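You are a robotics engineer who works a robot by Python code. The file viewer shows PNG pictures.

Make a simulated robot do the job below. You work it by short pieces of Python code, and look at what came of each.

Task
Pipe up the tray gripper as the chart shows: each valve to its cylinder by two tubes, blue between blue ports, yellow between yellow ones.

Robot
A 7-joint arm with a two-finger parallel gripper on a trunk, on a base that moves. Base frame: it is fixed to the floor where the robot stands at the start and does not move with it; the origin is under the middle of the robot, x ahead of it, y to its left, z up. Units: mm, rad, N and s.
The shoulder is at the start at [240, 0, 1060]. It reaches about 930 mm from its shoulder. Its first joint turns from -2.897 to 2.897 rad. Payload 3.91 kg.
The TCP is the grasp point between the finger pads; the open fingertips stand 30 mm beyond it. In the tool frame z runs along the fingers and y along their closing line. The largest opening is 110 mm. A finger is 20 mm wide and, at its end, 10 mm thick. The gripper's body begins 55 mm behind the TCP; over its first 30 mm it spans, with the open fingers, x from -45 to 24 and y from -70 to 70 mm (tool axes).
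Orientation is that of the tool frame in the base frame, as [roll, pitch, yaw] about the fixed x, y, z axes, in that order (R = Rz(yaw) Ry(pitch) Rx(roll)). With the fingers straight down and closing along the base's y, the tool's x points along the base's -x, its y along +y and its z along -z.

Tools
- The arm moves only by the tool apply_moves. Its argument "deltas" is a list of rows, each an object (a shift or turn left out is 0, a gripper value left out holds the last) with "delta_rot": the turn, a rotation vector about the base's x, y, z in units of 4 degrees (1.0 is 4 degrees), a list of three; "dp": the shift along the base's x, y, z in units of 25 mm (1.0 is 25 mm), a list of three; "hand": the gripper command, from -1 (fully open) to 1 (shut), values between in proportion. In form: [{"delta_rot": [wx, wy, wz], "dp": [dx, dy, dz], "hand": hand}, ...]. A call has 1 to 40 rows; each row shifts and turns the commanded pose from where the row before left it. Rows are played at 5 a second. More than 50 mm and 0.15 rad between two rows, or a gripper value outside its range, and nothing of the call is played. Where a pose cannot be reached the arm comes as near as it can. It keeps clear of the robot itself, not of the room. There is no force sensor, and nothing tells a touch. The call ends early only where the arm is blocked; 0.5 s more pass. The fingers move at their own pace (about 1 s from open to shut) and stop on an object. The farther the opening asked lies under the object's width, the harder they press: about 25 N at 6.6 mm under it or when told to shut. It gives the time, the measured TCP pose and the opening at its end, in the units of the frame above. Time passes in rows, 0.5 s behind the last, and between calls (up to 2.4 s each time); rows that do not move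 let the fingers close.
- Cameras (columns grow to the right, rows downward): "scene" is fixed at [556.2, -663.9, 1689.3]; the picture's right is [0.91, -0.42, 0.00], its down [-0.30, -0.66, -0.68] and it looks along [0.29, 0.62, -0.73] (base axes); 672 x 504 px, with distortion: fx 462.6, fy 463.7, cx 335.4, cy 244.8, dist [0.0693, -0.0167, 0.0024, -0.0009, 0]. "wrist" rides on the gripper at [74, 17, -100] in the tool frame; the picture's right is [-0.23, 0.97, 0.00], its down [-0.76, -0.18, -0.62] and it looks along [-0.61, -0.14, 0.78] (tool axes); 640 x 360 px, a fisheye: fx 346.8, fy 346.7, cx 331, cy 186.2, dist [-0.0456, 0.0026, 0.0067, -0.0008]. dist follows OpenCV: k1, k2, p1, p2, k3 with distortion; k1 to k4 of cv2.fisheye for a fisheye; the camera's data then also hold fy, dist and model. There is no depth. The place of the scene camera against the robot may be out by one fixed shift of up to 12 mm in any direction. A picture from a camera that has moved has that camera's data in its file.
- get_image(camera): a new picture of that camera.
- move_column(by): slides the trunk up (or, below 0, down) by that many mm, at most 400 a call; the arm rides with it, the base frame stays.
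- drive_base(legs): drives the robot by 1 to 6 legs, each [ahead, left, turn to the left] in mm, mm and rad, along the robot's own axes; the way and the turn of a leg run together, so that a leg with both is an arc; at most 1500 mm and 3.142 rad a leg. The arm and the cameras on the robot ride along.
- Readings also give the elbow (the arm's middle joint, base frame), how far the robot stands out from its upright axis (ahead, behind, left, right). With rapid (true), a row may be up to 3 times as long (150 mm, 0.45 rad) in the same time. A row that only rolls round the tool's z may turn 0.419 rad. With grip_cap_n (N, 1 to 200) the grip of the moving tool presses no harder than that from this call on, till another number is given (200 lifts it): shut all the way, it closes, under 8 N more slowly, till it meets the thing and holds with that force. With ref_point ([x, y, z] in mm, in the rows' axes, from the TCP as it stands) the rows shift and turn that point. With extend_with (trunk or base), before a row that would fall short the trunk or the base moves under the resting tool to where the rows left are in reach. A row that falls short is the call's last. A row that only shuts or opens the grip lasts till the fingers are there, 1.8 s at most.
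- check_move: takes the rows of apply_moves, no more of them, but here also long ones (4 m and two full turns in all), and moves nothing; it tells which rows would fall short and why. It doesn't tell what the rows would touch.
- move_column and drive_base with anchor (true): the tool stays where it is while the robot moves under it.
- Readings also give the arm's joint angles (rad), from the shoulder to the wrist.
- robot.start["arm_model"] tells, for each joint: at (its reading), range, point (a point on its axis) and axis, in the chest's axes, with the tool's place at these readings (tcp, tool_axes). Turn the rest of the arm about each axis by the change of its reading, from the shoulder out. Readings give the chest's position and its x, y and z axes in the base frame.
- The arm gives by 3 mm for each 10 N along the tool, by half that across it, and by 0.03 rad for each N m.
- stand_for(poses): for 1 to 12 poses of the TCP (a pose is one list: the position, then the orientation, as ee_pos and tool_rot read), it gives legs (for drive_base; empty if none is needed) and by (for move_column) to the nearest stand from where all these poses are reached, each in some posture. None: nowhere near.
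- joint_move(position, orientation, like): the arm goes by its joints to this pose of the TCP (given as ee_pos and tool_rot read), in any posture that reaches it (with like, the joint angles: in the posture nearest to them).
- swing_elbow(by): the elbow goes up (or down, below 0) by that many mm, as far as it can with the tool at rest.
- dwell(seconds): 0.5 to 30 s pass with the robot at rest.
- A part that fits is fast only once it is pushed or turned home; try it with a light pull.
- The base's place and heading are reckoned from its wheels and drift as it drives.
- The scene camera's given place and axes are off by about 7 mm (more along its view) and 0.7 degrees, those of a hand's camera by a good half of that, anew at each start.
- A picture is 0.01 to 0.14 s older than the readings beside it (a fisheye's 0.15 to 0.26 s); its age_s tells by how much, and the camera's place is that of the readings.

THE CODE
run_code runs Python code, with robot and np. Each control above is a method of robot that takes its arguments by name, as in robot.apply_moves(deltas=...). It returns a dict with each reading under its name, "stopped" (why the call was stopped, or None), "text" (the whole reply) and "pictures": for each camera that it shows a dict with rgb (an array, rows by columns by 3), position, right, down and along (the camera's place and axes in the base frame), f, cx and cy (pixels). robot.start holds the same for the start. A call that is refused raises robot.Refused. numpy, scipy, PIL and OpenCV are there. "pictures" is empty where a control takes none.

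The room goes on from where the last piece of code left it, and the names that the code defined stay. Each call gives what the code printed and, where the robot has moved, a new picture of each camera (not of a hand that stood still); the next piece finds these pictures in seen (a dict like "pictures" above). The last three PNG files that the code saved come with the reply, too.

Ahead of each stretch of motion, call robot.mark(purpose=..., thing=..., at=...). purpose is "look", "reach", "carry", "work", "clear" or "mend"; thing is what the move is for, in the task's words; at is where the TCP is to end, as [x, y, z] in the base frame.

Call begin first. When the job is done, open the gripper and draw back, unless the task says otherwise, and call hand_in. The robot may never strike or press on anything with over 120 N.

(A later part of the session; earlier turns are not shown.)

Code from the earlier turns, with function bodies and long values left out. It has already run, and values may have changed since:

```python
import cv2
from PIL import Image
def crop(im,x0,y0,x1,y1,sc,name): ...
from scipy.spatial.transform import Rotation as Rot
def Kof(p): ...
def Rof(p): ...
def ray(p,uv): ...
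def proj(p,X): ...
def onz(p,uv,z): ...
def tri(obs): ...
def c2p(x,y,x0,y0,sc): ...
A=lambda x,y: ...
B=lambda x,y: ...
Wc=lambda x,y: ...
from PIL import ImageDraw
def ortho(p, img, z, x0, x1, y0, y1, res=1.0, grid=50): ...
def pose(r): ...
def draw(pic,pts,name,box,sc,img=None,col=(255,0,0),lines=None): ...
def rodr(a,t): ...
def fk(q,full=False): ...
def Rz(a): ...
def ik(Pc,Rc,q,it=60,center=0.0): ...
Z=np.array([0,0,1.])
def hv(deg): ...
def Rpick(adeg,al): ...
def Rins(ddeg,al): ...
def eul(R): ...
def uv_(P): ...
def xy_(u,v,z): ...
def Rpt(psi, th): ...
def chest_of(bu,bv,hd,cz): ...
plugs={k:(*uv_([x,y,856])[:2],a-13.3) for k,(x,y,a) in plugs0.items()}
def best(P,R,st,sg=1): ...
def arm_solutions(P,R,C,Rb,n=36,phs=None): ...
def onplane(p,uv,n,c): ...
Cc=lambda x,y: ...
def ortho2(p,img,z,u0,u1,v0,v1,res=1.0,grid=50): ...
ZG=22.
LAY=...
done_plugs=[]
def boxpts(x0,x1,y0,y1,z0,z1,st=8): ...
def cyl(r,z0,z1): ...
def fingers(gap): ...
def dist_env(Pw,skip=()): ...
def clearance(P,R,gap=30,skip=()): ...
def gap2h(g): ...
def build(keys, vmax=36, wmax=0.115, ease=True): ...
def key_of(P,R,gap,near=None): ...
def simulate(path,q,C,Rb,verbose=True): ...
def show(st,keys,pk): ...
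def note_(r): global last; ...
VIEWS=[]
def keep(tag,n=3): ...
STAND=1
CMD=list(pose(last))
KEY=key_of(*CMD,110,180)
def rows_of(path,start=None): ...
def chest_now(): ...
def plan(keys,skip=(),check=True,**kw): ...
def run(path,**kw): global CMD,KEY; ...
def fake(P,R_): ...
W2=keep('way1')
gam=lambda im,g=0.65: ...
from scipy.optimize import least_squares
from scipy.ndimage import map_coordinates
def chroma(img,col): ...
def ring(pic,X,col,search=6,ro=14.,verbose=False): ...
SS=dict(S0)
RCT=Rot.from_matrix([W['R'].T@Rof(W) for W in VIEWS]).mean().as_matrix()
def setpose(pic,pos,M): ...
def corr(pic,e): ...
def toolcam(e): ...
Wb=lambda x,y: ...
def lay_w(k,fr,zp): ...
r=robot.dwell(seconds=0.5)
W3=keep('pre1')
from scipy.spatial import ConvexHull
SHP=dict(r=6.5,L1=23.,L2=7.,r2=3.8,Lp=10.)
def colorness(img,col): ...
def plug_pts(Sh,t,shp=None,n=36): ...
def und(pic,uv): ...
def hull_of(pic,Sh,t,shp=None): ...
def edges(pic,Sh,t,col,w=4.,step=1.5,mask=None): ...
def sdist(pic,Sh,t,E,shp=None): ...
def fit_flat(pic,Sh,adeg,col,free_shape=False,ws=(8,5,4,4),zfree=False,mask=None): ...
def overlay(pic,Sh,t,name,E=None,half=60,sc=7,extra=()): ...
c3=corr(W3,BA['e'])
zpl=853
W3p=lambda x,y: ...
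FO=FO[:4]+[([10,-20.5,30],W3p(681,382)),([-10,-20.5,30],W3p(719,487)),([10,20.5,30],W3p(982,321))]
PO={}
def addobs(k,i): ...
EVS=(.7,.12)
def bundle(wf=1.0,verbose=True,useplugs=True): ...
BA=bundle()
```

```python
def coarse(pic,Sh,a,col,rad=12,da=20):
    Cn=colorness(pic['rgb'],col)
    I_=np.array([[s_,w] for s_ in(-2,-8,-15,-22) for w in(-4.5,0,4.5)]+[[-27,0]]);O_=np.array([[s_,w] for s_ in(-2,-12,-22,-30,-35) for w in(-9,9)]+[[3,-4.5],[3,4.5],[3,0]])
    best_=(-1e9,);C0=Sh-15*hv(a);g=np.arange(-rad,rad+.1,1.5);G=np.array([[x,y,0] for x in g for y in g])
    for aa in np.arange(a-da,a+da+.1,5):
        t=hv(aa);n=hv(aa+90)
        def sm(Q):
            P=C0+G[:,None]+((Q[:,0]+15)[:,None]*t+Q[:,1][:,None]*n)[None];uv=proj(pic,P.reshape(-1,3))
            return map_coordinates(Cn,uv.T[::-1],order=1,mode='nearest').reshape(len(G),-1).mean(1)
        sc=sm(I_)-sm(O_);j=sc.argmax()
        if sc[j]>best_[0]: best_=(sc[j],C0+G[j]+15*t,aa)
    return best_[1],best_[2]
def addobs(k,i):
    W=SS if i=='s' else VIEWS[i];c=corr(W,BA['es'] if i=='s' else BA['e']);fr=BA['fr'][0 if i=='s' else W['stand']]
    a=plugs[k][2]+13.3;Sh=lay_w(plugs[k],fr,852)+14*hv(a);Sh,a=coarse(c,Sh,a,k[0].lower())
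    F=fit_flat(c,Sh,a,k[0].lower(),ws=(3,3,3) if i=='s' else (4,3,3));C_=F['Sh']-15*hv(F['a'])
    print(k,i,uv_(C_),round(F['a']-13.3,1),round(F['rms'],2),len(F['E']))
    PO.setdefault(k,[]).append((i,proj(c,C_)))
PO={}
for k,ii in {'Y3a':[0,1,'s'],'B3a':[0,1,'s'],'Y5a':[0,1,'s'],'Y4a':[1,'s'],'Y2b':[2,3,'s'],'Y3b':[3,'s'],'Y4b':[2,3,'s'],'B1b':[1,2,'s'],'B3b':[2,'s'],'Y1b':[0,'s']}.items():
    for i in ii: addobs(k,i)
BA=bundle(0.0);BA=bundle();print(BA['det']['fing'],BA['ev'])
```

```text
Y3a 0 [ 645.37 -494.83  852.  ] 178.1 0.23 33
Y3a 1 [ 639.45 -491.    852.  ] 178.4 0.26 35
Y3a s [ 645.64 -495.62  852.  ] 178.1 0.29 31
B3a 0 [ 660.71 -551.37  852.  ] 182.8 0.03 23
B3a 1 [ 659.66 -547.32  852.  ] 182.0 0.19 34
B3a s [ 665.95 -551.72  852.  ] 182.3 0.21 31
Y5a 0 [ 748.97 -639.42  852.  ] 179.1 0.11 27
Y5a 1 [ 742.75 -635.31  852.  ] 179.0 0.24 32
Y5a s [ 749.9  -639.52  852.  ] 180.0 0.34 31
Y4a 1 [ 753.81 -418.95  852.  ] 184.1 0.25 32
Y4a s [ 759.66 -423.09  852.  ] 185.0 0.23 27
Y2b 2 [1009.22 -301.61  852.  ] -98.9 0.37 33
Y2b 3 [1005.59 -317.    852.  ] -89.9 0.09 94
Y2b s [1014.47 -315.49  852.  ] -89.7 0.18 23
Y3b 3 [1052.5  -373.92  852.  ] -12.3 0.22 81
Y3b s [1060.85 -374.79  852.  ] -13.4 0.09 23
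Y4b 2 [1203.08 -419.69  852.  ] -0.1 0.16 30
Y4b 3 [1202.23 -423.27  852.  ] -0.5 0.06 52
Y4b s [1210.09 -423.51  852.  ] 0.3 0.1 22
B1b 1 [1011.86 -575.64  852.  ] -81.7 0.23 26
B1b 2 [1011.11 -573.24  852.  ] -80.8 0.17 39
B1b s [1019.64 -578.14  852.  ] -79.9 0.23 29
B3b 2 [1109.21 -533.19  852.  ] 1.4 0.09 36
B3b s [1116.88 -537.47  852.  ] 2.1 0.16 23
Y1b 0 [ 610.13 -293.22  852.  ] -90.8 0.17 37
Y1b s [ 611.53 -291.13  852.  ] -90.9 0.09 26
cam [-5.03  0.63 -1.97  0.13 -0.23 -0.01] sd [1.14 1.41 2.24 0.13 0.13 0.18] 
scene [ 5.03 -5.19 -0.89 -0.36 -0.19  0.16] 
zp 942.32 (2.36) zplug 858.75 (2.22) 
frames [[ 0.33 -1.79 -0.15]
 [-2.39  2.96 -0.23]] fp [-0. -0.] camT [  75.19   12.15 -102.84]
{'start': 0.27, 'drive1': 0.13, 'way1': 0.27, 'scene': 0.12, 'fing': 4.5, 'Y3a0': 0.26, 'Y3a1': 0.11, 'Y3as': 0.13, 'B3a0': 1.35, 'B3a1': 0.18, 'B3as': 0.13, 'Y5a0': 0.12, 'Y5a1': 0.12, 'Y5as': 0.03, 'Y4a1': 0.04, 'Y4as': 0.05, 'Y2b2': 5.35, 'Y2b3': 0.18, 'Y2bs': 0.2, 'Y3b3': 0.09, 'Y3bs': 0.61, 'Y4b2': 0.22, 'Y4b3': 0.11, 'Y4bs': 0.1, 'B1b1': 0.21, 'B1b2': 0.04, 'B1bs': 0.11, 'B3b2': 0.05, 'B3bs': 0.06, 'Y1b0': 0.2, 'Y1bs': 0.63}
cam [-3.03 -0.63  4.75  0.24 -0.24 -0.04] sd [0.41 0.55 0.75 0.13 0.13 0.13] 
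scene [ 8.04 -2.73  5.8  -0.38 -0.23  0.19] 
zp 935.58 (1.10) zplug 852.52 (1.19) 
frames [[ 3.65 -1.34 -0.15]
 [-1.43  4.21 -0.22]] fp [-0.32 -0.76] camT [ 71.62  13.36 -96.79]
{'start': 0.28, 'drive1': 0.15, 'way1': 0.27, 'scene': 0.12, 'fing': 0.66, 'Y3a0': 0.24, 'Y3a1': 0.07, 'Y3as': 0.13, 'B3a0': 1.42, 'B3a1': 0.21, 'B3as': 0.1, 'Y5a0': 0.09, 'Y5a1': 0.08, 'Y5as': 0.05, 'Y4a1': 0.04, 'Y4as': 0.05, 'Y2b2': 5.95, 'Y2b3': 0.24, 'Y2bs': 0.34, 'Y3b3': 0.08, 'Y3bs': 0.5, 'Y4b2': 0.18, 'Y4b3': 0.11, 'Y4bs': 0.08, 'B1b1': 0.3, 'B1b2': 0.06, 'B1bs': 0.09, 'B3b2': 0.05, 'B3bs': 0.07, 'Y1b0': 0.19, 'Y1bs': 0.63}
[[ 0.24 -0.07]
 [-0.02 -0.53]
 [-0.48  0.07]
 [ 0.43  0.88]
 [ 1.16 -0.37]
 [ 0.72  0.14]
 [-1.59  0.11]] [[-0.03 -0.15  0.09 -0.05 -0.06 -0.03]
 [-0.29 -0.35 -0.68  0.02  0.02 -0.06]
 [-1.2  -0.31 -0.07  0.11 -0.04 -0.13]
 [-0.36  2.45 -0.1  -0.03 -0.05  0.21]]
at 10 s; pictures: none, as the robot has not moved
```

```python
PO['Y2b']=[o for o in PO['Y2b'] if o[0]!=2];PO['B3a']=[o for o in PO['B3a'] if o[0]!=0]
EVS=(1.0,.12)
def bundle(wf=1.0,verbose=True,useplugs=True):
    ns=max(W['stand'] for W in VIEWS)+1;Vs=[W for i,W in enumerate(VIEWS) if W.get('obs') or i<4];pk=list(PO) if useplugs else []
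    def un(x):
        return x[:6],x[6:12],x[12],x[13],x[14:14+3*ns].reshape(-1,3),x[14+3*ns:14+3*ns+2*len(pk)].reshape(-1,2),x[14+3*ns+2*len(pk):-3].reshape(-1,6),x[-3:]
    def res(x,det=False):
        e,es,zp,zpl,fr,pl,ev,fp=un(x);r=[e[:3]/3,e[3:]/.35,es[:3]/8,es[3:]/.7,fr[:,:2].ravel()/15,fr[:,2]/1.,(ev[:,:3]/EVS[0]).ravel(),(ev[:,3:]/EVS[1]).ravel(),fp/[.7,.7,1.],[(zpl-852)/50]];D={}
        cs=[corr(corr(W,v),e) for W,v in zip(Vs,ev)];sc=corr(SS,es)
        for W,c in zip(Vs,cs):
            if W.get('obs'):
                d=proj(c,[lay_w(k,fr[W['stand']],zp) for k in W['obs']])-np.array(list(W['obs'].values()));r.append(d.ravel()/.25);D[W['tag']]=d
        d=proj(sc,[lay_w(k,fr[0],zp) for k in SS['obs']])-np.array(list(SS['obs'].values()));r.append(d.ravel()/.2);D['scene']=d
        Fp=np.array([f[0] for f in FO],float);Fp[:,2]+=fp[0];Fp[:,0]+=np.sign(Fp[:,0])*fp[1];Fp[:,1]+=np.sign(Fp[:,1])*fp[2]
        d=proj(toolcam(e),Fp)-np.array([f[1] for f in FO]);r.append(d.ravel()/.7*wf);D['fing']=d
        for k,q in zip(pk,pl):
            for i,uv in PO[k]:
                d=proj(sc if i=='s' else cs[i],lay_w(q,fr[0 if i=='s' else Vs[i]['stand']],zpl))-uv;r.append(d/.3);D[k+str(i)]=d
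        return D if det else np.concatenate(r)
    x0=np.r_[np.zeros(12),937,853,np.zeros(3*ns),np.ravel([plugs[k][:2] for k in pk]),np.zeros(6*len(Vs)),0,0,0]
    f=least_squares(res,x0,loss='soft_l1');e,es,zp,zpl,fr,pl,ev,fp=un(f.x)
    sd=np.sqrt(np.diag(np.linalg.inv(f.jac.T@f.jac)))
    if verbose:
        print('cam',e,'sd',sd[:6],'\nscene',es,'\nzp %.2f (%.2f) zplug %.2f (%.2f)'%(zp,sd[12],zpl,sd[13]),'\nframes',fr,'fp',fp,'camT',toolcam(e)['position'])
        print({k:round(float(np.sqrt(np.mean(d**2))),2) for k,d in res(f.x,True).items() if k not in [a+str(i) for a in PO for i,_ in PO[a]]})
    return dict(e=e,es=es,zp=zp,zpl=zpl,fr=fr,ev=ev,det=res(f.x,True),pl=dict(zip(pk,pl)))
CAMT=np.array([73.6,16.7,-100.8])
BA=bundle();print(BA['det']['fing'],BA['ev'])
c3=corr(W3,BA['e'])
F=fit_flat(c3,onz(c3,(354,112),854),283.3,'y',zfree=True);print('by size',uv_(F['Sh']),F['a']-13.3,F['rms'])
F=fit_flat(c3,onz(c3,(354,112),BA['zpl']),283.3,'y');print(uv_(F['Sh']),F['a']-13.3,F['rms'])
def tool_from_cam(W):
    Rt=Rof(W)@RCT.T;return W['position']-Rt@CAMT,Rt
for W in VIEWS: 
    Pt,Rt=tool_from_cam(W);print(W['tag'],uv_(Pt-W['P']),np.degrees(Rot.from_matrix(Rt@W['R'].T).as_rotvec()))
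print(key_of(*tool_from_cam(W3),40,270),KEY)
```

```text
cam [-2.89 -0.2   2.1   0.17 -0.25 -0.04] sd [0.36 0.58 1.17 0.12 0.12 0.12] 
scene [ 7.43 -4.98  3.75 -0.4  -0.25  0.15] 
zp 938.16 (1.45) zplug 854.95 (1.42) 
frames [[ 2.89 -0.67 -0.11]
 [-1.81  4.66 -0.27]] fp [-0.2  -0.62  1.01] camT [ 73.14  13.62 -99.04]
{'start': 0.27, 'drive1': 0.15, 'way1': 0.27, 'scene': 0.12, 'fing': 0.39}
[[ 0.51 -0.11]
 [ 0.19 -0.73]
 [-0.4   0.13]
 [ 0.49  0.76]
 [-0.04 -0.05]
 [-0.45  0.23]
 [ 0.06 -0.13]] [[-0.07 -0.11 -0.04 -0.02 -0.05 -0.02]
 [-0.24 -0.59 -0.87  0.02  0.01 -0.  ]
 [-0.74 -0.21  0.05  0.05 -0.03 -0.08]
 [-0.53  0.52  0.05 -0.02 -0.01  0.01]]
by size [1005.44 -330.92  853.88] 270.0286145704168 0.10819860364097167
[1005.39 -330.57  854.95] 270.0122646830443 0.09448573352369749
start [ 0.79 -0.23  0.29] [-0.02 -0.01 -0.01]
drive1 [ 0.39 -0.43  0.17] [0.05 0.08 0.04]
way1 [-1.03  0.1  -0.09] [ 0.05 -0.06 -0.03]
pre1 [-0.17 -0.81  0.63] [-0.12  0.07 -0.06]
[1010.7273745145537, -300.5962328791305, 903.8463354038191, 269.8979395784655, -47.08350396838179, 40] [1011.0562446583692, -300.3294562021503, 905.0, 270.0, -47.0, 40.0]
at 10 s; pictures: none, as the robot has not moved
```

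```python
ZT=848.;ZP=938.;ZPL=854.6
def cam(W): return corr(W,BA['e'])
def gripkey(Sh,adeg,al,back=16.7,h=1.3):
    # key whose lower finger corner is `back` behind the shoulder and h over the table
    R_=Rpt(adeg-13.3,-al);corner=Sh-back*hv(adeg);corner[2]=ZT+h
    return uv_(corner-R_@np.array([-10,0,30.])+ZG*R_[:,2])
k=gripkey(F['Sh'],F['a'],47);print(k)
path=plan([[k[0]+.5,k[1]+4,k[2]+18,270,-47,30],[k[0]+.2,k[1]-.3,k[2]+1.3,270,-47,28]],vmax=14)
r=run(path);W=keep('at1');c=cam(W)
print(key_of(*tool_from_cam(W),28,270))
F2=fit_flat(c,F['Sh'],F['a'],'y',zfree=True);print(uv_(F2['Sh']),F2['a']-13.3,F2['rms'],len(F2['E']))
overlay(c,F2['Sh'],hv(F2['a']),'a.png',F2['E'],half=80,sc=5);
```

```text
[1005.38 -314.84  862.07]
5 rows; clearance {'body': (19.6, 'sol', 3), 'conn': (35.0, 'table', 4), 'flange': (46.4, 'sol', 4), 'cam': (81.2, 'sol', 4), 'wrist': (48.1, 'sol', 4), 'fing': (2.6, 'table', 4)}
sim err 0.0 worst margin (0.65, 6, 0) q [-0.98  1.21  1.39  1.16  1.19  1.31  1.3 ] elbow [ 658.91  -46.38 1026.57]
check: every row is in reach
t 12.1 stopped None gap 27.6 q [-0.976, 1.206, 1.377, 1.15, 1.197, 1.318, 1.3] elbow [ 658.21  -48.01 1024.5 ] chest z 1147.2
err uvz [ 1.45 -0.35 -1.27] rot [-0.12  0.08 -0.36]
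[1005.0102211868747, -316.9007052296022, 862.7055729543054, 269.73260549512776, -47.19904483760089, 28]
[1005.56 -331.53  854.72] 270.23188322643136 0.10961881391138206 121
at 12 s; pictures: scene, wrist, a.png
```

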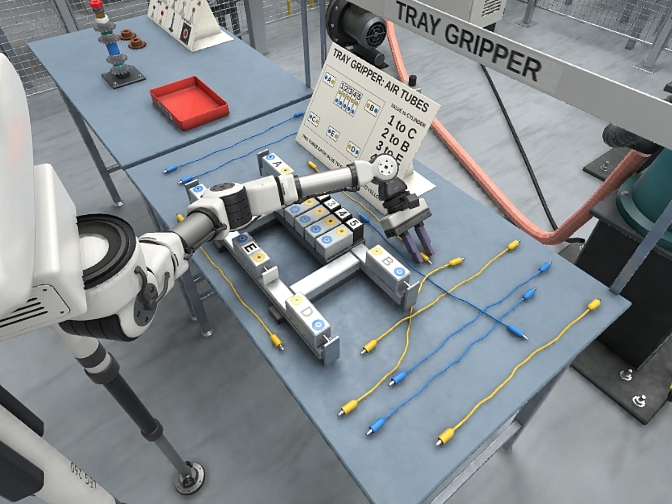

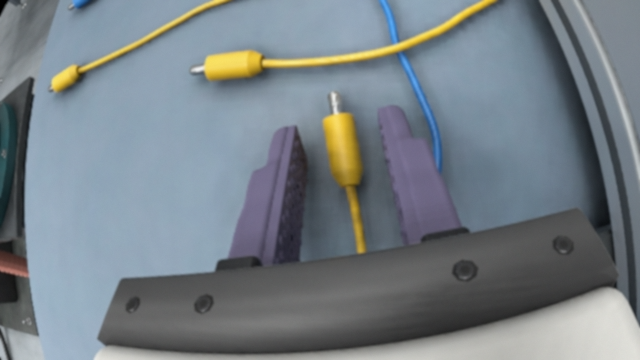

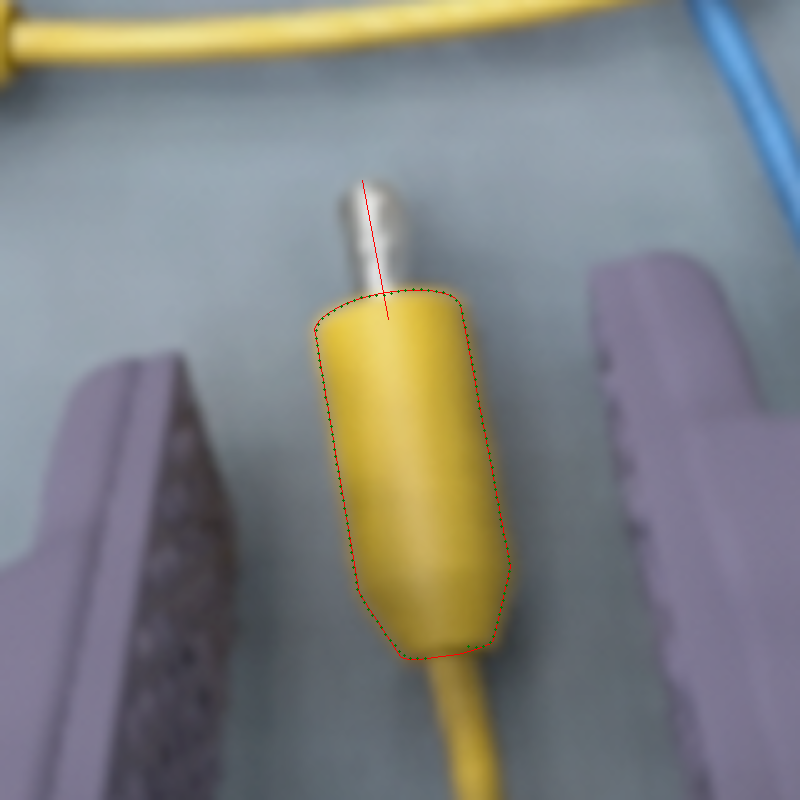

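```python
def grip(g=0,n=1,**kw):
    global KEY
    r=robot.apply_moves(deltas=[{'hand':gap2h(g)}]*n,**kw);note_(r);KEY[5]=g;return r
def tcam(W):
    d=toolcam(BA['e']);d['rgb']=W['rgb'];return d
def fit_hand(W,col,Sh,t,verbose=True,ws=(6,4,3,3),prior=None):
    c=tcam(W);x=np.r_[Sh,np.degrees(np.arctan2(t[2],t[0])),np.degrees(np.arcsin(t[1]))];x0=x.copy()
    tv=lambda y:np.array([np.cos(np.radians(y[3]))*np.cos(np.radians(y[4])),np.sin(np.radians(y[4])),np.sin(np.radians(y[3]))*np.cos(np.radians(y[4]))])
    pw=np.array(prior if prior is not None else [.02,.02,.02,.01,.02])
    for w in ws:
        E=edges(c,x[:3],tv(x),col,w,step=1.0)
        f=least_squares(lambda y:np.r_[sdist(c,y[:3],tv(y),E),(y-x0)*pw],x,loss='cauchy' if w<5 else 'soft_l1',f_scale=.3);x=f.x
    t_=tv(x)
    if verbose: print('in hand Sh',x[:3],'ang',x[3:],'tip',x[:3]+14*t_,'rms %.2f'%np.median(abs(f.fun)),len(E))
    return dict(Sh=x[:3],t=t_,E=E,x=x,c=c)
Pt,Rt=tool_from_cam(W);Sh0=Rt.T@(F2['Sh']-Pt);t0=Rt.T@hv(F2['a']);print(Sh0,t0,np.degrees(np.arctan2(t0[2],t0[0])))
H=fit_hand(W,'y',Sh0,t0)
grip(0);W=keep('grip1');H=fit_hand(W,'y',Sh0*[1,0,1],t0)
overlay(H['c'],H['Sh'],H['t'],'a.png',H['E'],half=60,sc=7);
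```

```text
[ 4.08 -0.64 38.16] [ 0.68 -0.01  0.73] 47.197191392895675
in hand Sh [ 3.96 -0.59 37.96] ang [49.61 -0.66] tip [13.03 -0.76 48.62] rms 0.08 181
t 12.9 stopped None gap 13.0 q [-0.976, 1.206, 1.377, 1.15, 1.197, 1.318, 1.3] elbow [ 658.21  -48.01 1024.5 ] chest z 1147.2
in hand Sh [ 2.   -1.07 42.36] ang [47.11  0.58] tip [11.53 -0.93 52.61] rms 0.23 148
at 13 s; pictures: scene, wrist, a.png
```

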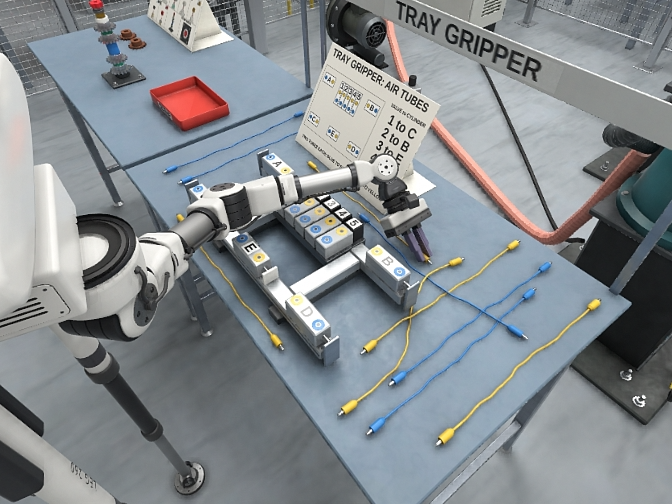

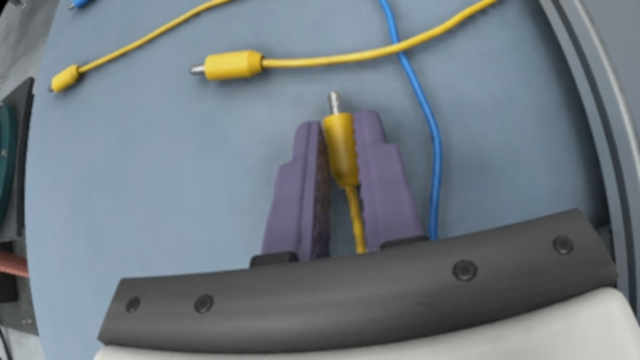

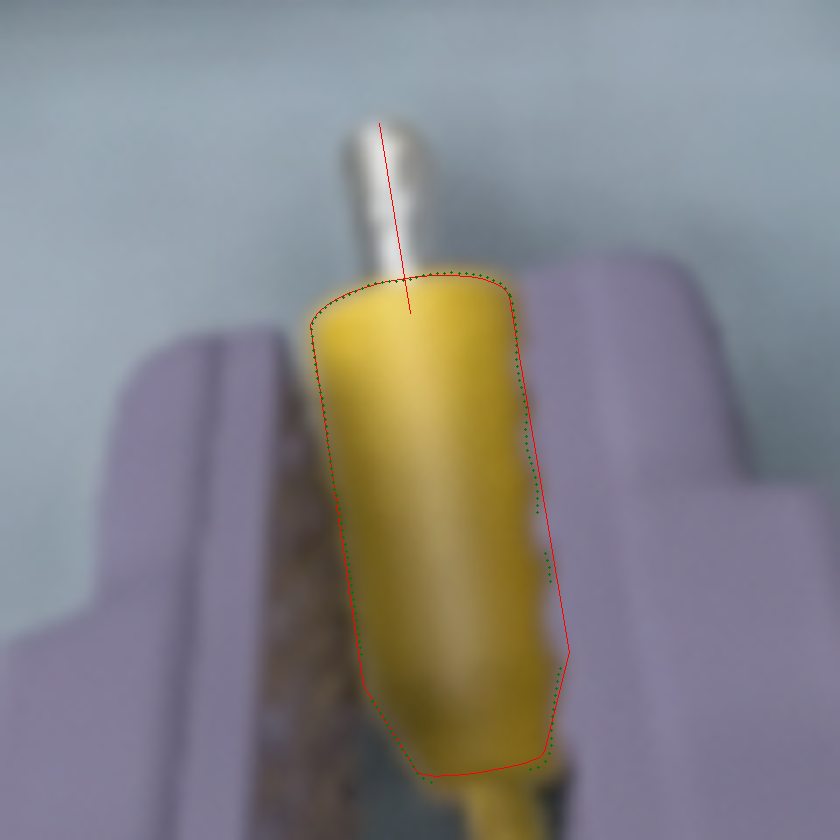

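```python
HAND=dict(Sh=Sh0*[1,0,1],t=t0*[1,0,1]/np.linalg.norm(t0*[1,0,1]),col='y',W=W)
def port(k): return lay_w(k,BA['fr'][STAND],ZP)
def inskey(X,psi,h,hand=None):
    # key that puts the pin's tip h over the point X, with the plug upright
    hand=hand or HAND;th=90-np.degrees(np.arctan2(hand['t'][2],hand['t'][0]));R_=Rpt(psi,th)
    P=X+h*Z-R_@(hand['Sh']+14*hand['t']);return [*map(float,uv_(P+ZG*R_[:,2])),psi,float(th),0]
k=inskey(port('4y'),240,22);print(k)
robot.mark(purpose='carry',thing='yellow tube end to yellow port of valve 4',at=[float(x) for x in port('4y')+[0,0,30]])
path=plan([[1005,-312,895,270,-45,0],[985,-255,985,263,-15,0],[900,-175,1022,246,30,0],k])
r=run(path);W=keep('pre_4y')
```

```text
[851.4969691226055, -155.63166885495136, 988.6245251921563, 240, 42.802808607104325, 0]
17 rows; clearance {'body': (19.4, 'sol', 0), 'conn': (50.6, 'sol', 1), 'flange': (51.3, 'sol', 0), 'cam': (81.1, 'D', 16), 'wrist': (59.6, 'sol', 0), 'fing': (18.4, 'table', 0)}
sim err 0.0 worst margin (0.21, 2, 14) q [-1.21  1.95  1.75  2.2   1.94  1.69  0.87] elbow [ 605.      7.43 1274.03]
check: every row is in reach
t 16.7 stopped None gap 13.0 q [-1.204, 1.958, 1.758, 2.194, 1.932, 1.676, 0.864] elbow [ 604.03    8.37 1274.6 ] chest z 1147.2
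err uvz [-0.66 -0.78  0.03] rot [-0.24  0.   -0.05]
at 17 s; pictures: scene, wrist
```

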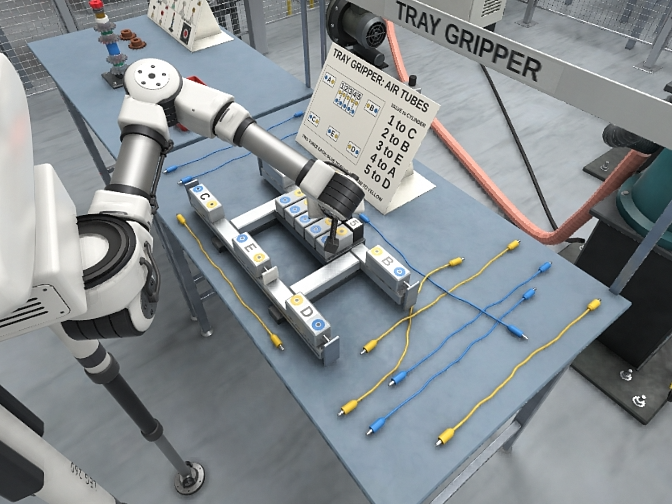

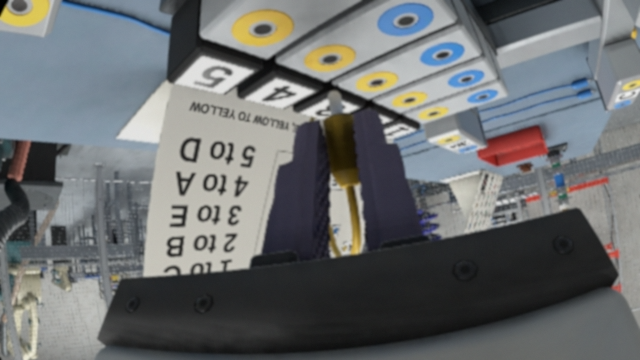

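```python
def detect(W,c=None,nmin=30,verbose=True,search=4,keys=None):
    c=c or cam(W);W['obs']={};W['nn']={}
    for k in keys or LAY:
        if k in done_plugs: continue
        X=port(k);px=proj(c,X)
        if not(3<px[0]<637 and 3<px[1]<250) or (X-c['position'])@c['along']<30: continue
        o=ring(c,X,k[1],search=search,ro=12.2)
        if o:
            ok=o['n']>=nmin and o['rms']<.35 and np.linalg.norm(o['X']-X)<search+4
            if verbose: print(k,o['uv'],uv_(o['X']-X),round(o['r'],2),o['n'],round(o['rms'],2),ok)
            if ok: W['obs'][k]=o['uv'];W['nn'][k]=o['n']
detect(W)
BA=bundle();print(BA['ev'][-1],BA['det'][W['tag']])
def cmp2(Wa,Wb,name):
    a=[cv2.resize(gam(w['rgb'],.6)[60:210,295:385],None,fx=6,fy=6,interpolation=cv2.INTER_CUBIC) for w in(Wa,Wb)]
    Image.fromarray(np.hstack(a)).save(name)
cmp2(HAND['W'],W,'a.png')
```

```text
Ay [448.27 138.9 ] [ 2.84 10.03  0.  ] 13.47 33 0.51 False
1b [482.05  95.67] [1.12 9.41 0.  ] 12.74 43 0.26 False
1y [432.56 112.43] [3.06 8.97 0.  ] 13.26 47 0.38 False
2b [465.8   78.22] [1.19 8.52 0.  ] 12.72 48 0.17 False
2y [409.04  98.94] [3.02 7.84 0.  ] 12.93 48 0.27 False
3b [442.06  53.92] [1.11 6.8  0.  ] 12.59 48 0.05 True
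3y [376.43  81.32] [3.07 6.51 0.  ] 12.87 48 0.1 True
4b [405.26  19.41] [1.05 4.74 0.  ] 12.79 38 0.04 True
4y [329.56  57.85] [3.1  4.63 0.  ] 12.82 48 0.04 True
5y [262.2   27.79] [3.09 2.68 0.  ] 12.85 48 0.07 True
cam [-3.06 -0.34  1.93  0.14 -0.2  -0.04] sd [0.34 0.51 1.03 0.1  0.11 0.11] 
scene [ 7.57 -5.43  3.54 -0.39 -0.28  0.14] 
zp 939.12 (1.30) zplug 855.52 (1.30) 
frames [[ 2.58 -0.33 -0.09]
 [-2.4   4.33 -0.25]] fp [-0.07 -0.59  1.08] camT [ 73.38  13.5  -99.09]
{'start': 0.27, 'drive1': 0.16, 'way1': 0.24, 'pre_4y': 0.06, 'scene': 0.12, 'fing': 0.41}
[-0.21 -2.76  1.33  0.    0.   -0.02] [[-0.07 -0.06]
 [ 0.06  0.07]
 [-0.09  0.02]
 [ 0.07  0.  ]
 [ 0.02 -0.04]]
at 17 s; pictures: a.png
```

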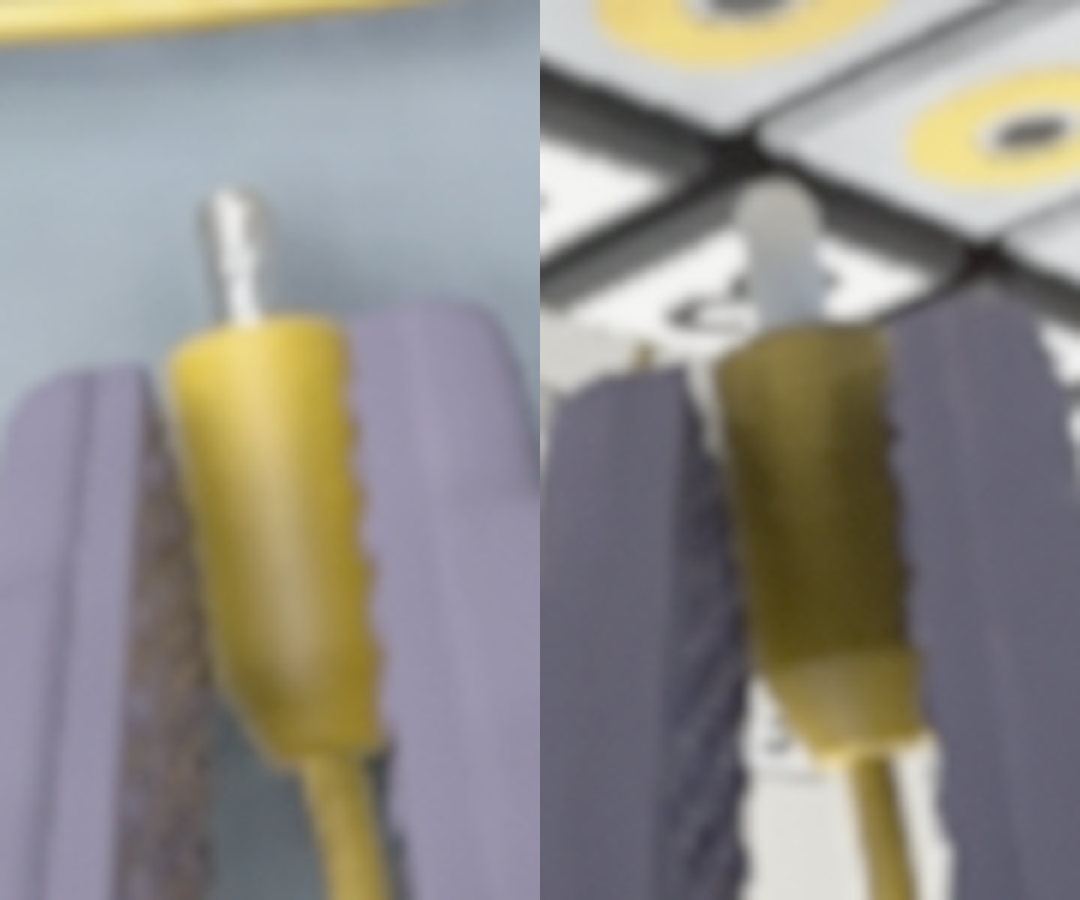

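```python
def pnp(W,verbose=True,sig=(3.,.25)):
    c0=cam(W);ks=list(W['obs']);X=[port(k) for k in ks];uv=np.array([W['obs'][k] for k in ks]);w=np.array([(W['nn'][k]/48)**2 for k in ks])[:,None]
    f=least_squares(lambda v:np.r_[((proj(corr(c0,v),X)-uv)*w).ravel()/.15,v[:3]/sig[0],v[3:]/sig[1]],np.zeros(6),loss='soft_l1')
    c=corr(c0,f.x);cov=np.linalg.inv(f.jac.T@f.jac)
    if verbose: print('pnp',ks,'shift uvz',uv_(c['position']-c0['position']),'rot',f.x[3:],'rms %.2f'%np.sqrt(np.mean((proj(c,X)-uv)**2)),'sd',np.sqrt(np.diag(cov)))
    return c
def locate(W,verbose=False,**kw):
    detect(W,verbose=verbose,search=7,**kw)
    if not W['obs']: print('no rings');return cam(W)
    c=pnp(W,False);detect(W,c,verbose=verbose,search=2,**kw);return pnp(W)
# plug pose in the camera's own frame, from the picture just before closing
Wat=[w for w in VIEWS if w['tag']=='at1'][0];c=cam(Wat);F2=fit_flat(c,F2['Sh'],F2['a'],'y',zfree=True)
def hand_from_flat(c,F,col):
    tc=toolcam(BA['e']);M=Rof(tc)@Rof(c).T
    Sh=tc['position']+M@(F['Sh']-c['position']);t=M@hv(F['a']);print('before closing: Sh',Sh,'t',t,'alpha %.2f'%np.degrees(np.arctan2(t[2],t[0])))
    t=t*[1,0,1];return dict(Sh=Sh*[1,0,1],t=t/np.linalg.norm(t),col=col)
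HAND.update(hand_from_flat(c,F2,'y'))
def tool_of(c):
    tc=toolcam(BA['e']);Rt=Rof(c)@Rof(tc).T;return c['position']-Rt@tc['position'],Rt
def tip_of(c):
    Pt,Rt=tool_of(c);return Pt+Rt@(HAND['Sh']+14*HAND['t']),Rt@HAND['t']
ZP=BA['zp']
c=locate(W,True);T,t=tip_of(c);print('tip - port',uv_(T-port('4y')),'axis',uv_(t))
overlay(c,T-14*t,t,'a.png',extra=[port('4y'),port('4y')+10*Z,port('4y')+20*Z],half=70,sc=6);
```

```text
before closing: Sh [ 4.23 -0.63 38.07] t [ 0.68 -0.01  0.73] alpha 47.20
Ab [467.53 147.56] [0.79 4.42 0.  ] 12.47 28 0.5 False
Ay [448.25 139.2 ] [2.45 7.5  0.  ] 13.45 33 0.54 False
Cb [621.92 102.94] [-1.26  7.99  0.  ] 12.58 27 0.32 False
1b [482.08  95.75] [1.05 6.7  0.  ] 12.63 43 0.25 True
1y [432.72 112.61] [2.54 6.66 0.  ] 13.26 48 0.37 False
2b [465.81  78.28] [1.13 6.17 0.  ] 12.62 48 0.18 True
2y [409.04  98.99] [2.46 5.53 0.  ] 12.83 48 0.27 True
3b [442.07  53.93] [1.05 4.86 0.  ] 12.46 48 0.05 True
3y [376.44  81.34] [2.47 4.64 0.  ] 12.75 48 0.12 True
4b [405.26  19.43] [1.   3.31 0.  ] 12.63 38 0.04 True
4y [329.56  57.86] [2.49 3.24 0.  ] 12.68 48 0.05 True
5y [262.2  27.8] [2.48 1.82 0.  ] 12.69 47 0.06 True
Ab [467.62 148.13] [-1.2  -2.03  0.  ] 12.17 30 0.45 False
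Ay [448.25 139.58] [0.02 0.38 0.  ] 12.93 34 0.46 False
By [18.74  3.02] [-0.7   1.05  0.  ] 12.67 18 0.05 False
Cb [622.16 103.44] [ 0.92 -0.91  0.  ] 12.57 31 0.46 False
Cy [633.87  84.06] [-1.44  0.07  0.  ] 14.03 15 0.29 False
1b [482.06  95.81] [-0.03 -0.29  0.  ] 12.45 45 0.32 True
1y [432.79 112.65] [ 0.08 -0.02  0.  ] 13.08 48 0.43 False
2b [465.81  78.31] [0.05 0.22 0.  ] 12.34 48 0.22 True
2y [408.95  99.  ] [ 0.04 -0.23  0.  ] 12.55 48 0.32 True
3b [442.08  53.96] [0.01 0.12 0.  ] 12.12 48 0.08 True
3y [376.42  81.37] [0.03 0.11 0.  ] 12.43 48 0.15 True
4b [405.25  19.49] [ 0.02 -0.08  0.  ] 12.21 38 0.04 True
4y [329.57  57.88] [0.02 0.02 0.  ] 12.29 48 0.07 True
5y [262.2   27.82] [0.   0.01 0.  ] 12.27 44 0.04 True
pnp ['1b', '2b', '2y', '3b', '3y', '4b', '4y', '5y'] shift uvz [ 0.61  0.6  -3.57] rot [-0.16  0.16 -0.  ] rms 0.09 sd [0.28 0.31 0.26 0.1  0.08 0.09]
tip - port [ 0.89 -0.13 17.42] axis [-0. -0. -1.]
at 17 s; pictures: a.png
```

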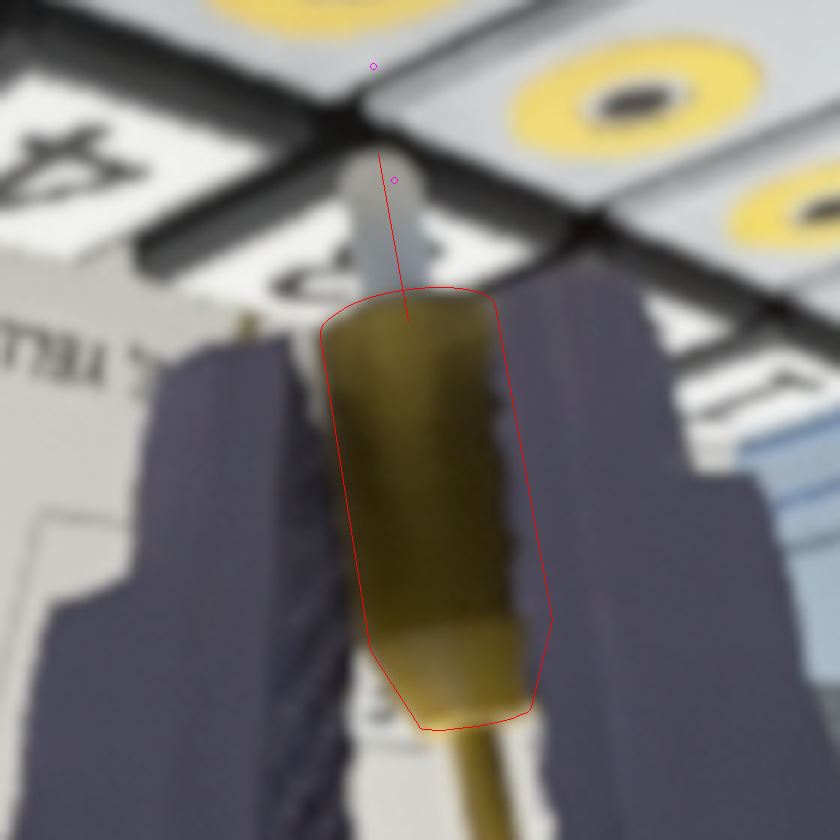

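```python
def shift(d,n=None,gap=None,vmax=10,**kw):
    k=list(KEY);k[:3]=np.array(k[:3])+np.array(d)
    if gap is not None: k[5]=gap
    return run(build([KEY,k],vmax=vmax,ease=False),**kw)
def measure(name,tag,save='a.png',**kw):
    W=keep(tag);c=locate(W,**kw);T,t=tip_of(c);d=uv_(T-port(name));print('tip - port',d,'axis deg',np.degrees(uv_(t)[:2]))
    if save: overlay(c,T-14*t,t,save,extra=[port(name)],half=70,sc=6)
    return W,c,d
d=uv_(T-port('4y'))
shift([-d[0],-d[1],3-d[2]]);W,c,d=measure('4y','near_4y')
```

```text
t 17.6 stopped None gap 13.0 q [-1.192, 1.941, 1.787, 2.192, 1.955, 1.667, 0.848] elbow [ 609.58    6.64 1271.6 ] chest z 1147.2
err uvz [ 2.46 -1.02  1.36] rot [-0.32  0.12  0.04]
pnp ['1b', '2b', '3b', '3y', '4b', '4y', '5y'] shift uvz [ 1.33  0.63 -2.33] rot [-0.04  0.13  0.11] rms 0.13 sd [0.26 0.25 0.21 0.1  0.09 0.08]
tip - port [ 1.08 -0.27  5.76] axis deg [-0.25 -0.09]
at 18 s; pictures: scene, wrist, a.png
```

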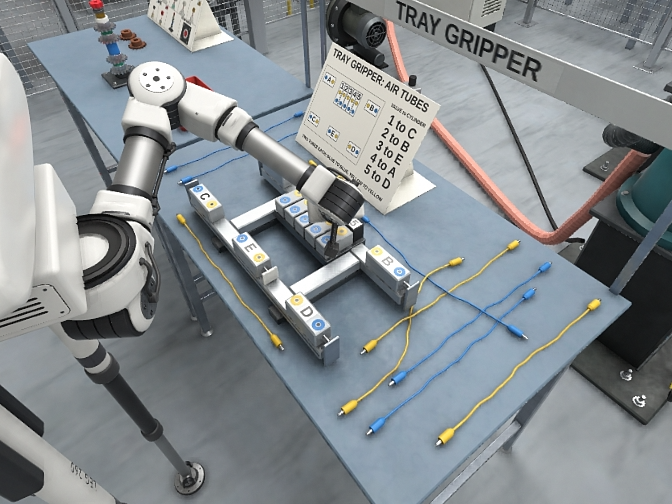

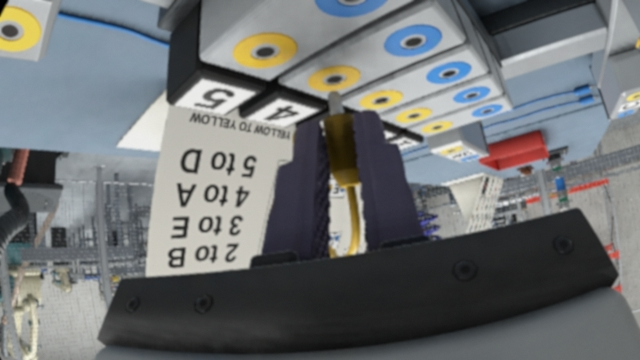

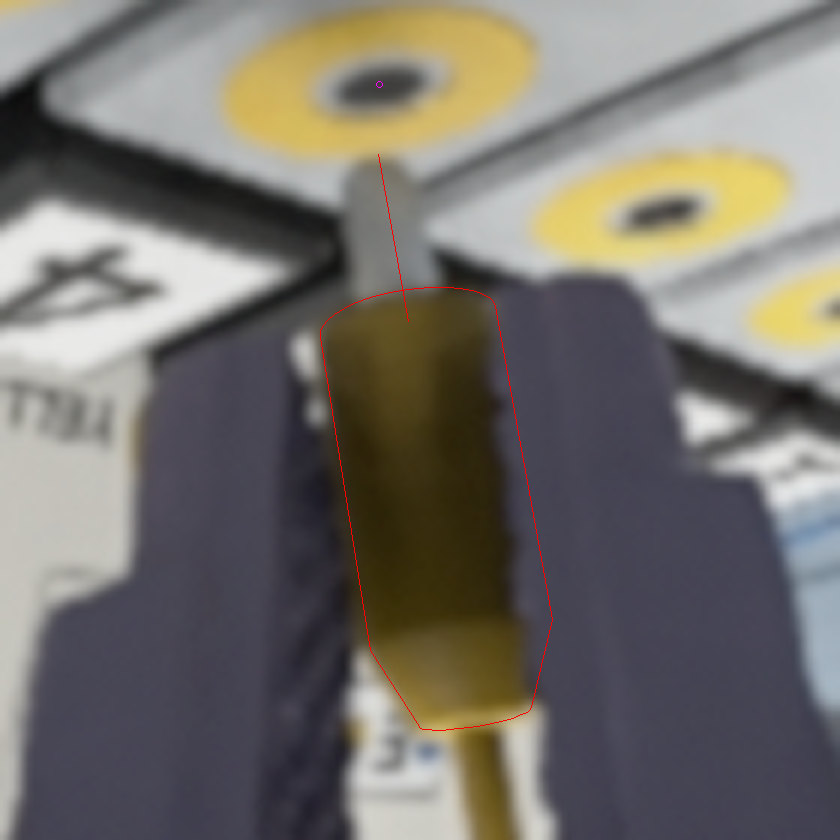

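```python
def steps(ds,gap=None,**kw):
    path=[];k=np.array(KEY,float)
    for d in ds:
        k=k.copy();k[:3]+=np.array(d[:3])
        if len(d)>3: k[5]=d[3]
        R_=Rpt(k[3],k[4]);path.append((xy_(*k[:3])-ZG*R_[:,2],R_,k[5],k))
    return run(path,**kw)
robot.mark(purpose='work',thing='push yellow tube end into valve 4',at=[float(x) for x in port('4y')+[0,0,30]])
steps([[-d[0],-d[1],-2],[0,0,-3],[0,0,-3],[0,0,-2.5]]);W,c,d=measure('4y','in_4y')
```

```text
t 18.8 stopped None gap 13.0 q [-1.185, 1.929, 1.815, 2.196, 1.984, 1.665, 0.829] elbow [ 612.42    6.49 1263.8 ] chest z 1147.2
err uvz [ 1.3   0.98 -0.24] rot [ 0.23 -0.23  0.05]
pnp ['1b', '2b', '3b', '4b', '4y', '5b', '5y'] shift uvz [ 0.93  0.34 -2.67] rot [ 0.    0.1  -0.02] rms 0.19 sd [0.16 0.24 0.17 0.1  0.06 0.08]
tip - port [ 0.56  1.63 -5.58] axis deg [0.18 0.14]
at 19 s; pictures: scene, wrist, a.png
```

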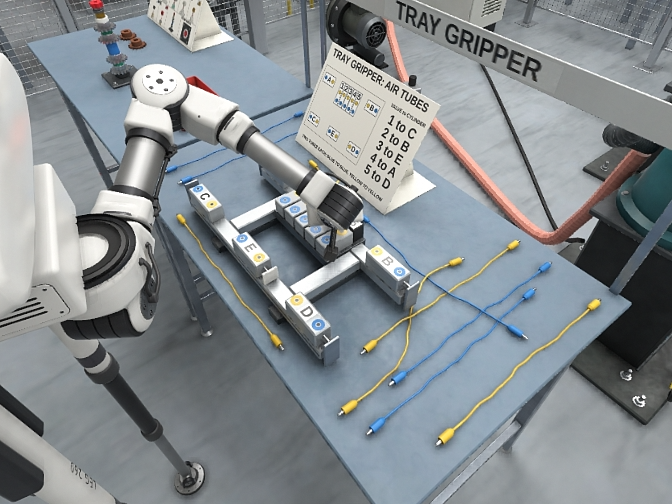

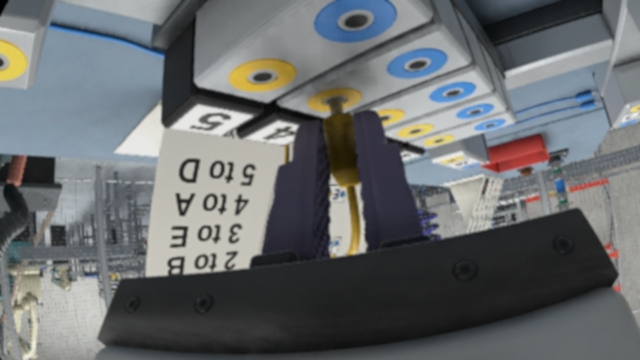

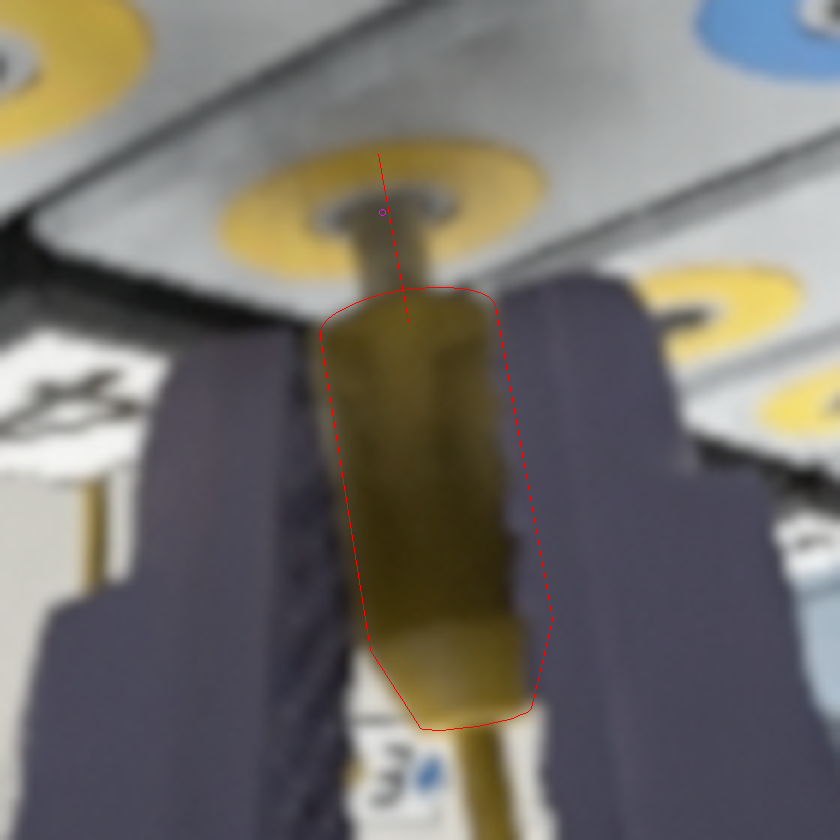

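```python
steps([[-.1,-.2,-3],[0,0,-3],[0,0,-2.5],[0,0,-2],[0,0,-1]]);W,c,d=measure('4y','home_4y')
```

```text
t 20.1 stopped None gap 13.0 q [-1.175, 1.918, 1.838, 2.196, 2.007, 1.663, 0.812] elbow [ 616.23    4.35 1259.6 ] chest z 1147.2
err uvz [2.66 0.88 3.56] rot [ 0.46 -0.47  0.12]
pnp ['3b', '4b', '4y', '5b', '5y'] shift uvz [ 0.72  1.3  -1.37] rot [-0.09 -0.03 -0.1 ] rms 0.11 sd [0.14 0.21 0.14 0.1  0.06 0.07]
tip - port [  0.66   1.7  -13.09] axis deg [0.67 0.4 ]
at 20 s; pictures: scene, wrist, a.png
```

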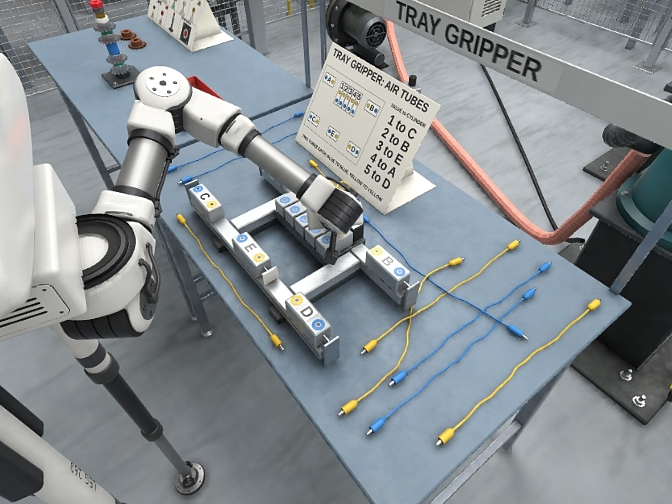

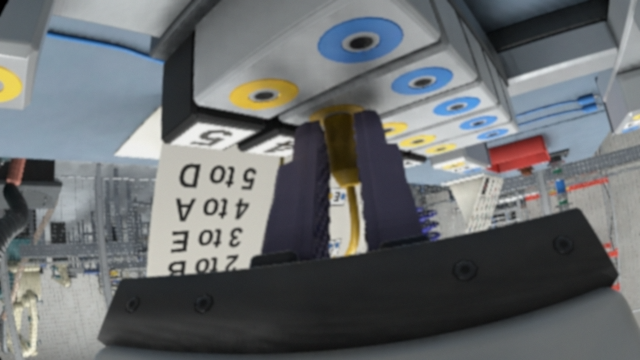

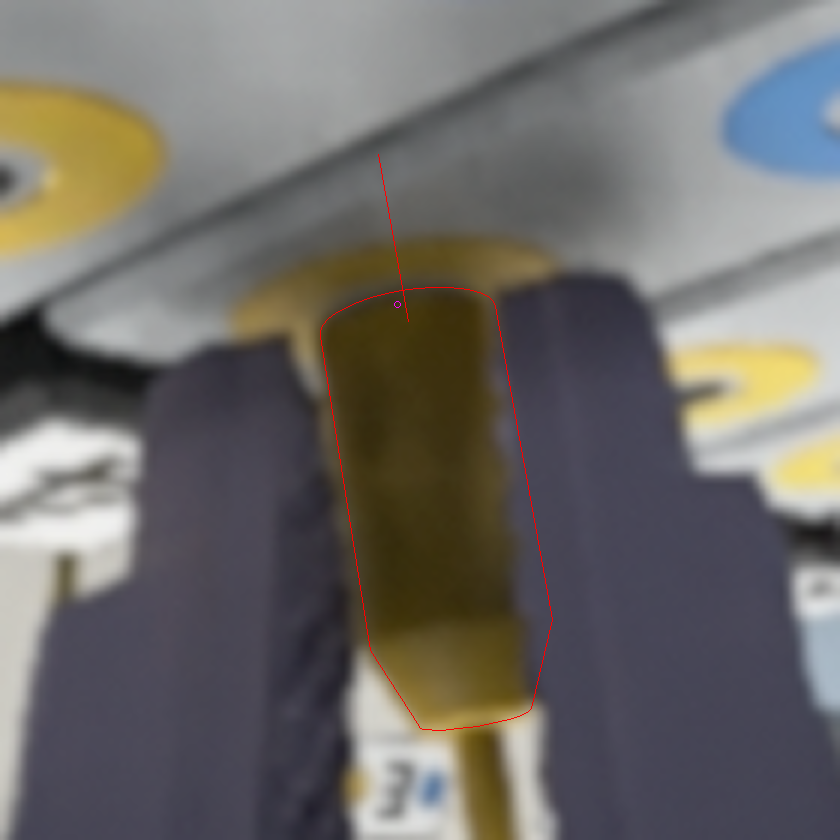

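```python
steps([[0,0,-1.2],[0,0,-1.2]]);W,c,d=measure('4y','home2_4y',save='a.png')
steps([[0,0,3],[0,0,3],[0,0,2.3]]);W,c,d=measure('4y','pull_4y',save='b.png')
```

```text
t 20.7 stopped None gap 13.0 q [-1.175, 1.916, 1.841, 2.197, 2.011, 1.662, 0.808] elbow [ 620.78    3.59 1259.9 ] chest z 1146.6
err uvz [ 1.59 -0.2   5.56] rot [ 0.54 -0.58  0.04]
pnp ['3b', '4b', '5b', '5y'] shift uvz [-0.56  0.56 -2.63] rot [ 0.06  0.09 -0.  ] rms 0.02 sd [0.14 0.21 0.14 0.1  0.06 0.07]
tip - port [  0.65   1.63 -14.93] axis deg [0.57 0.39]
t 21.5 stopped None gap 13.0 q [-1.182, 1.92, 1.833, 2.196, 1.997, 1.655, 0.82] elbow [ 613.36    5.24 1260.  ] chest z 1145.8
err uvz [ 1.99  0.22 -2.44] rot [-0.16 -0.11 -0.07]
pnp ['2b', '3b', '4b', '5b', '5y'] shift uvz [-0.03 -0.99 -4.58] rot [-0.32  0.19  0.02] rms 0.07 sd [0.14 0.2  0.15 0.09 0.06 0.07]
tip - port [  0.59   1.6  -14.96] axis deg [0.19 0.15]
at 22 s; pictures: scene, wrist, a.png, b.png
```

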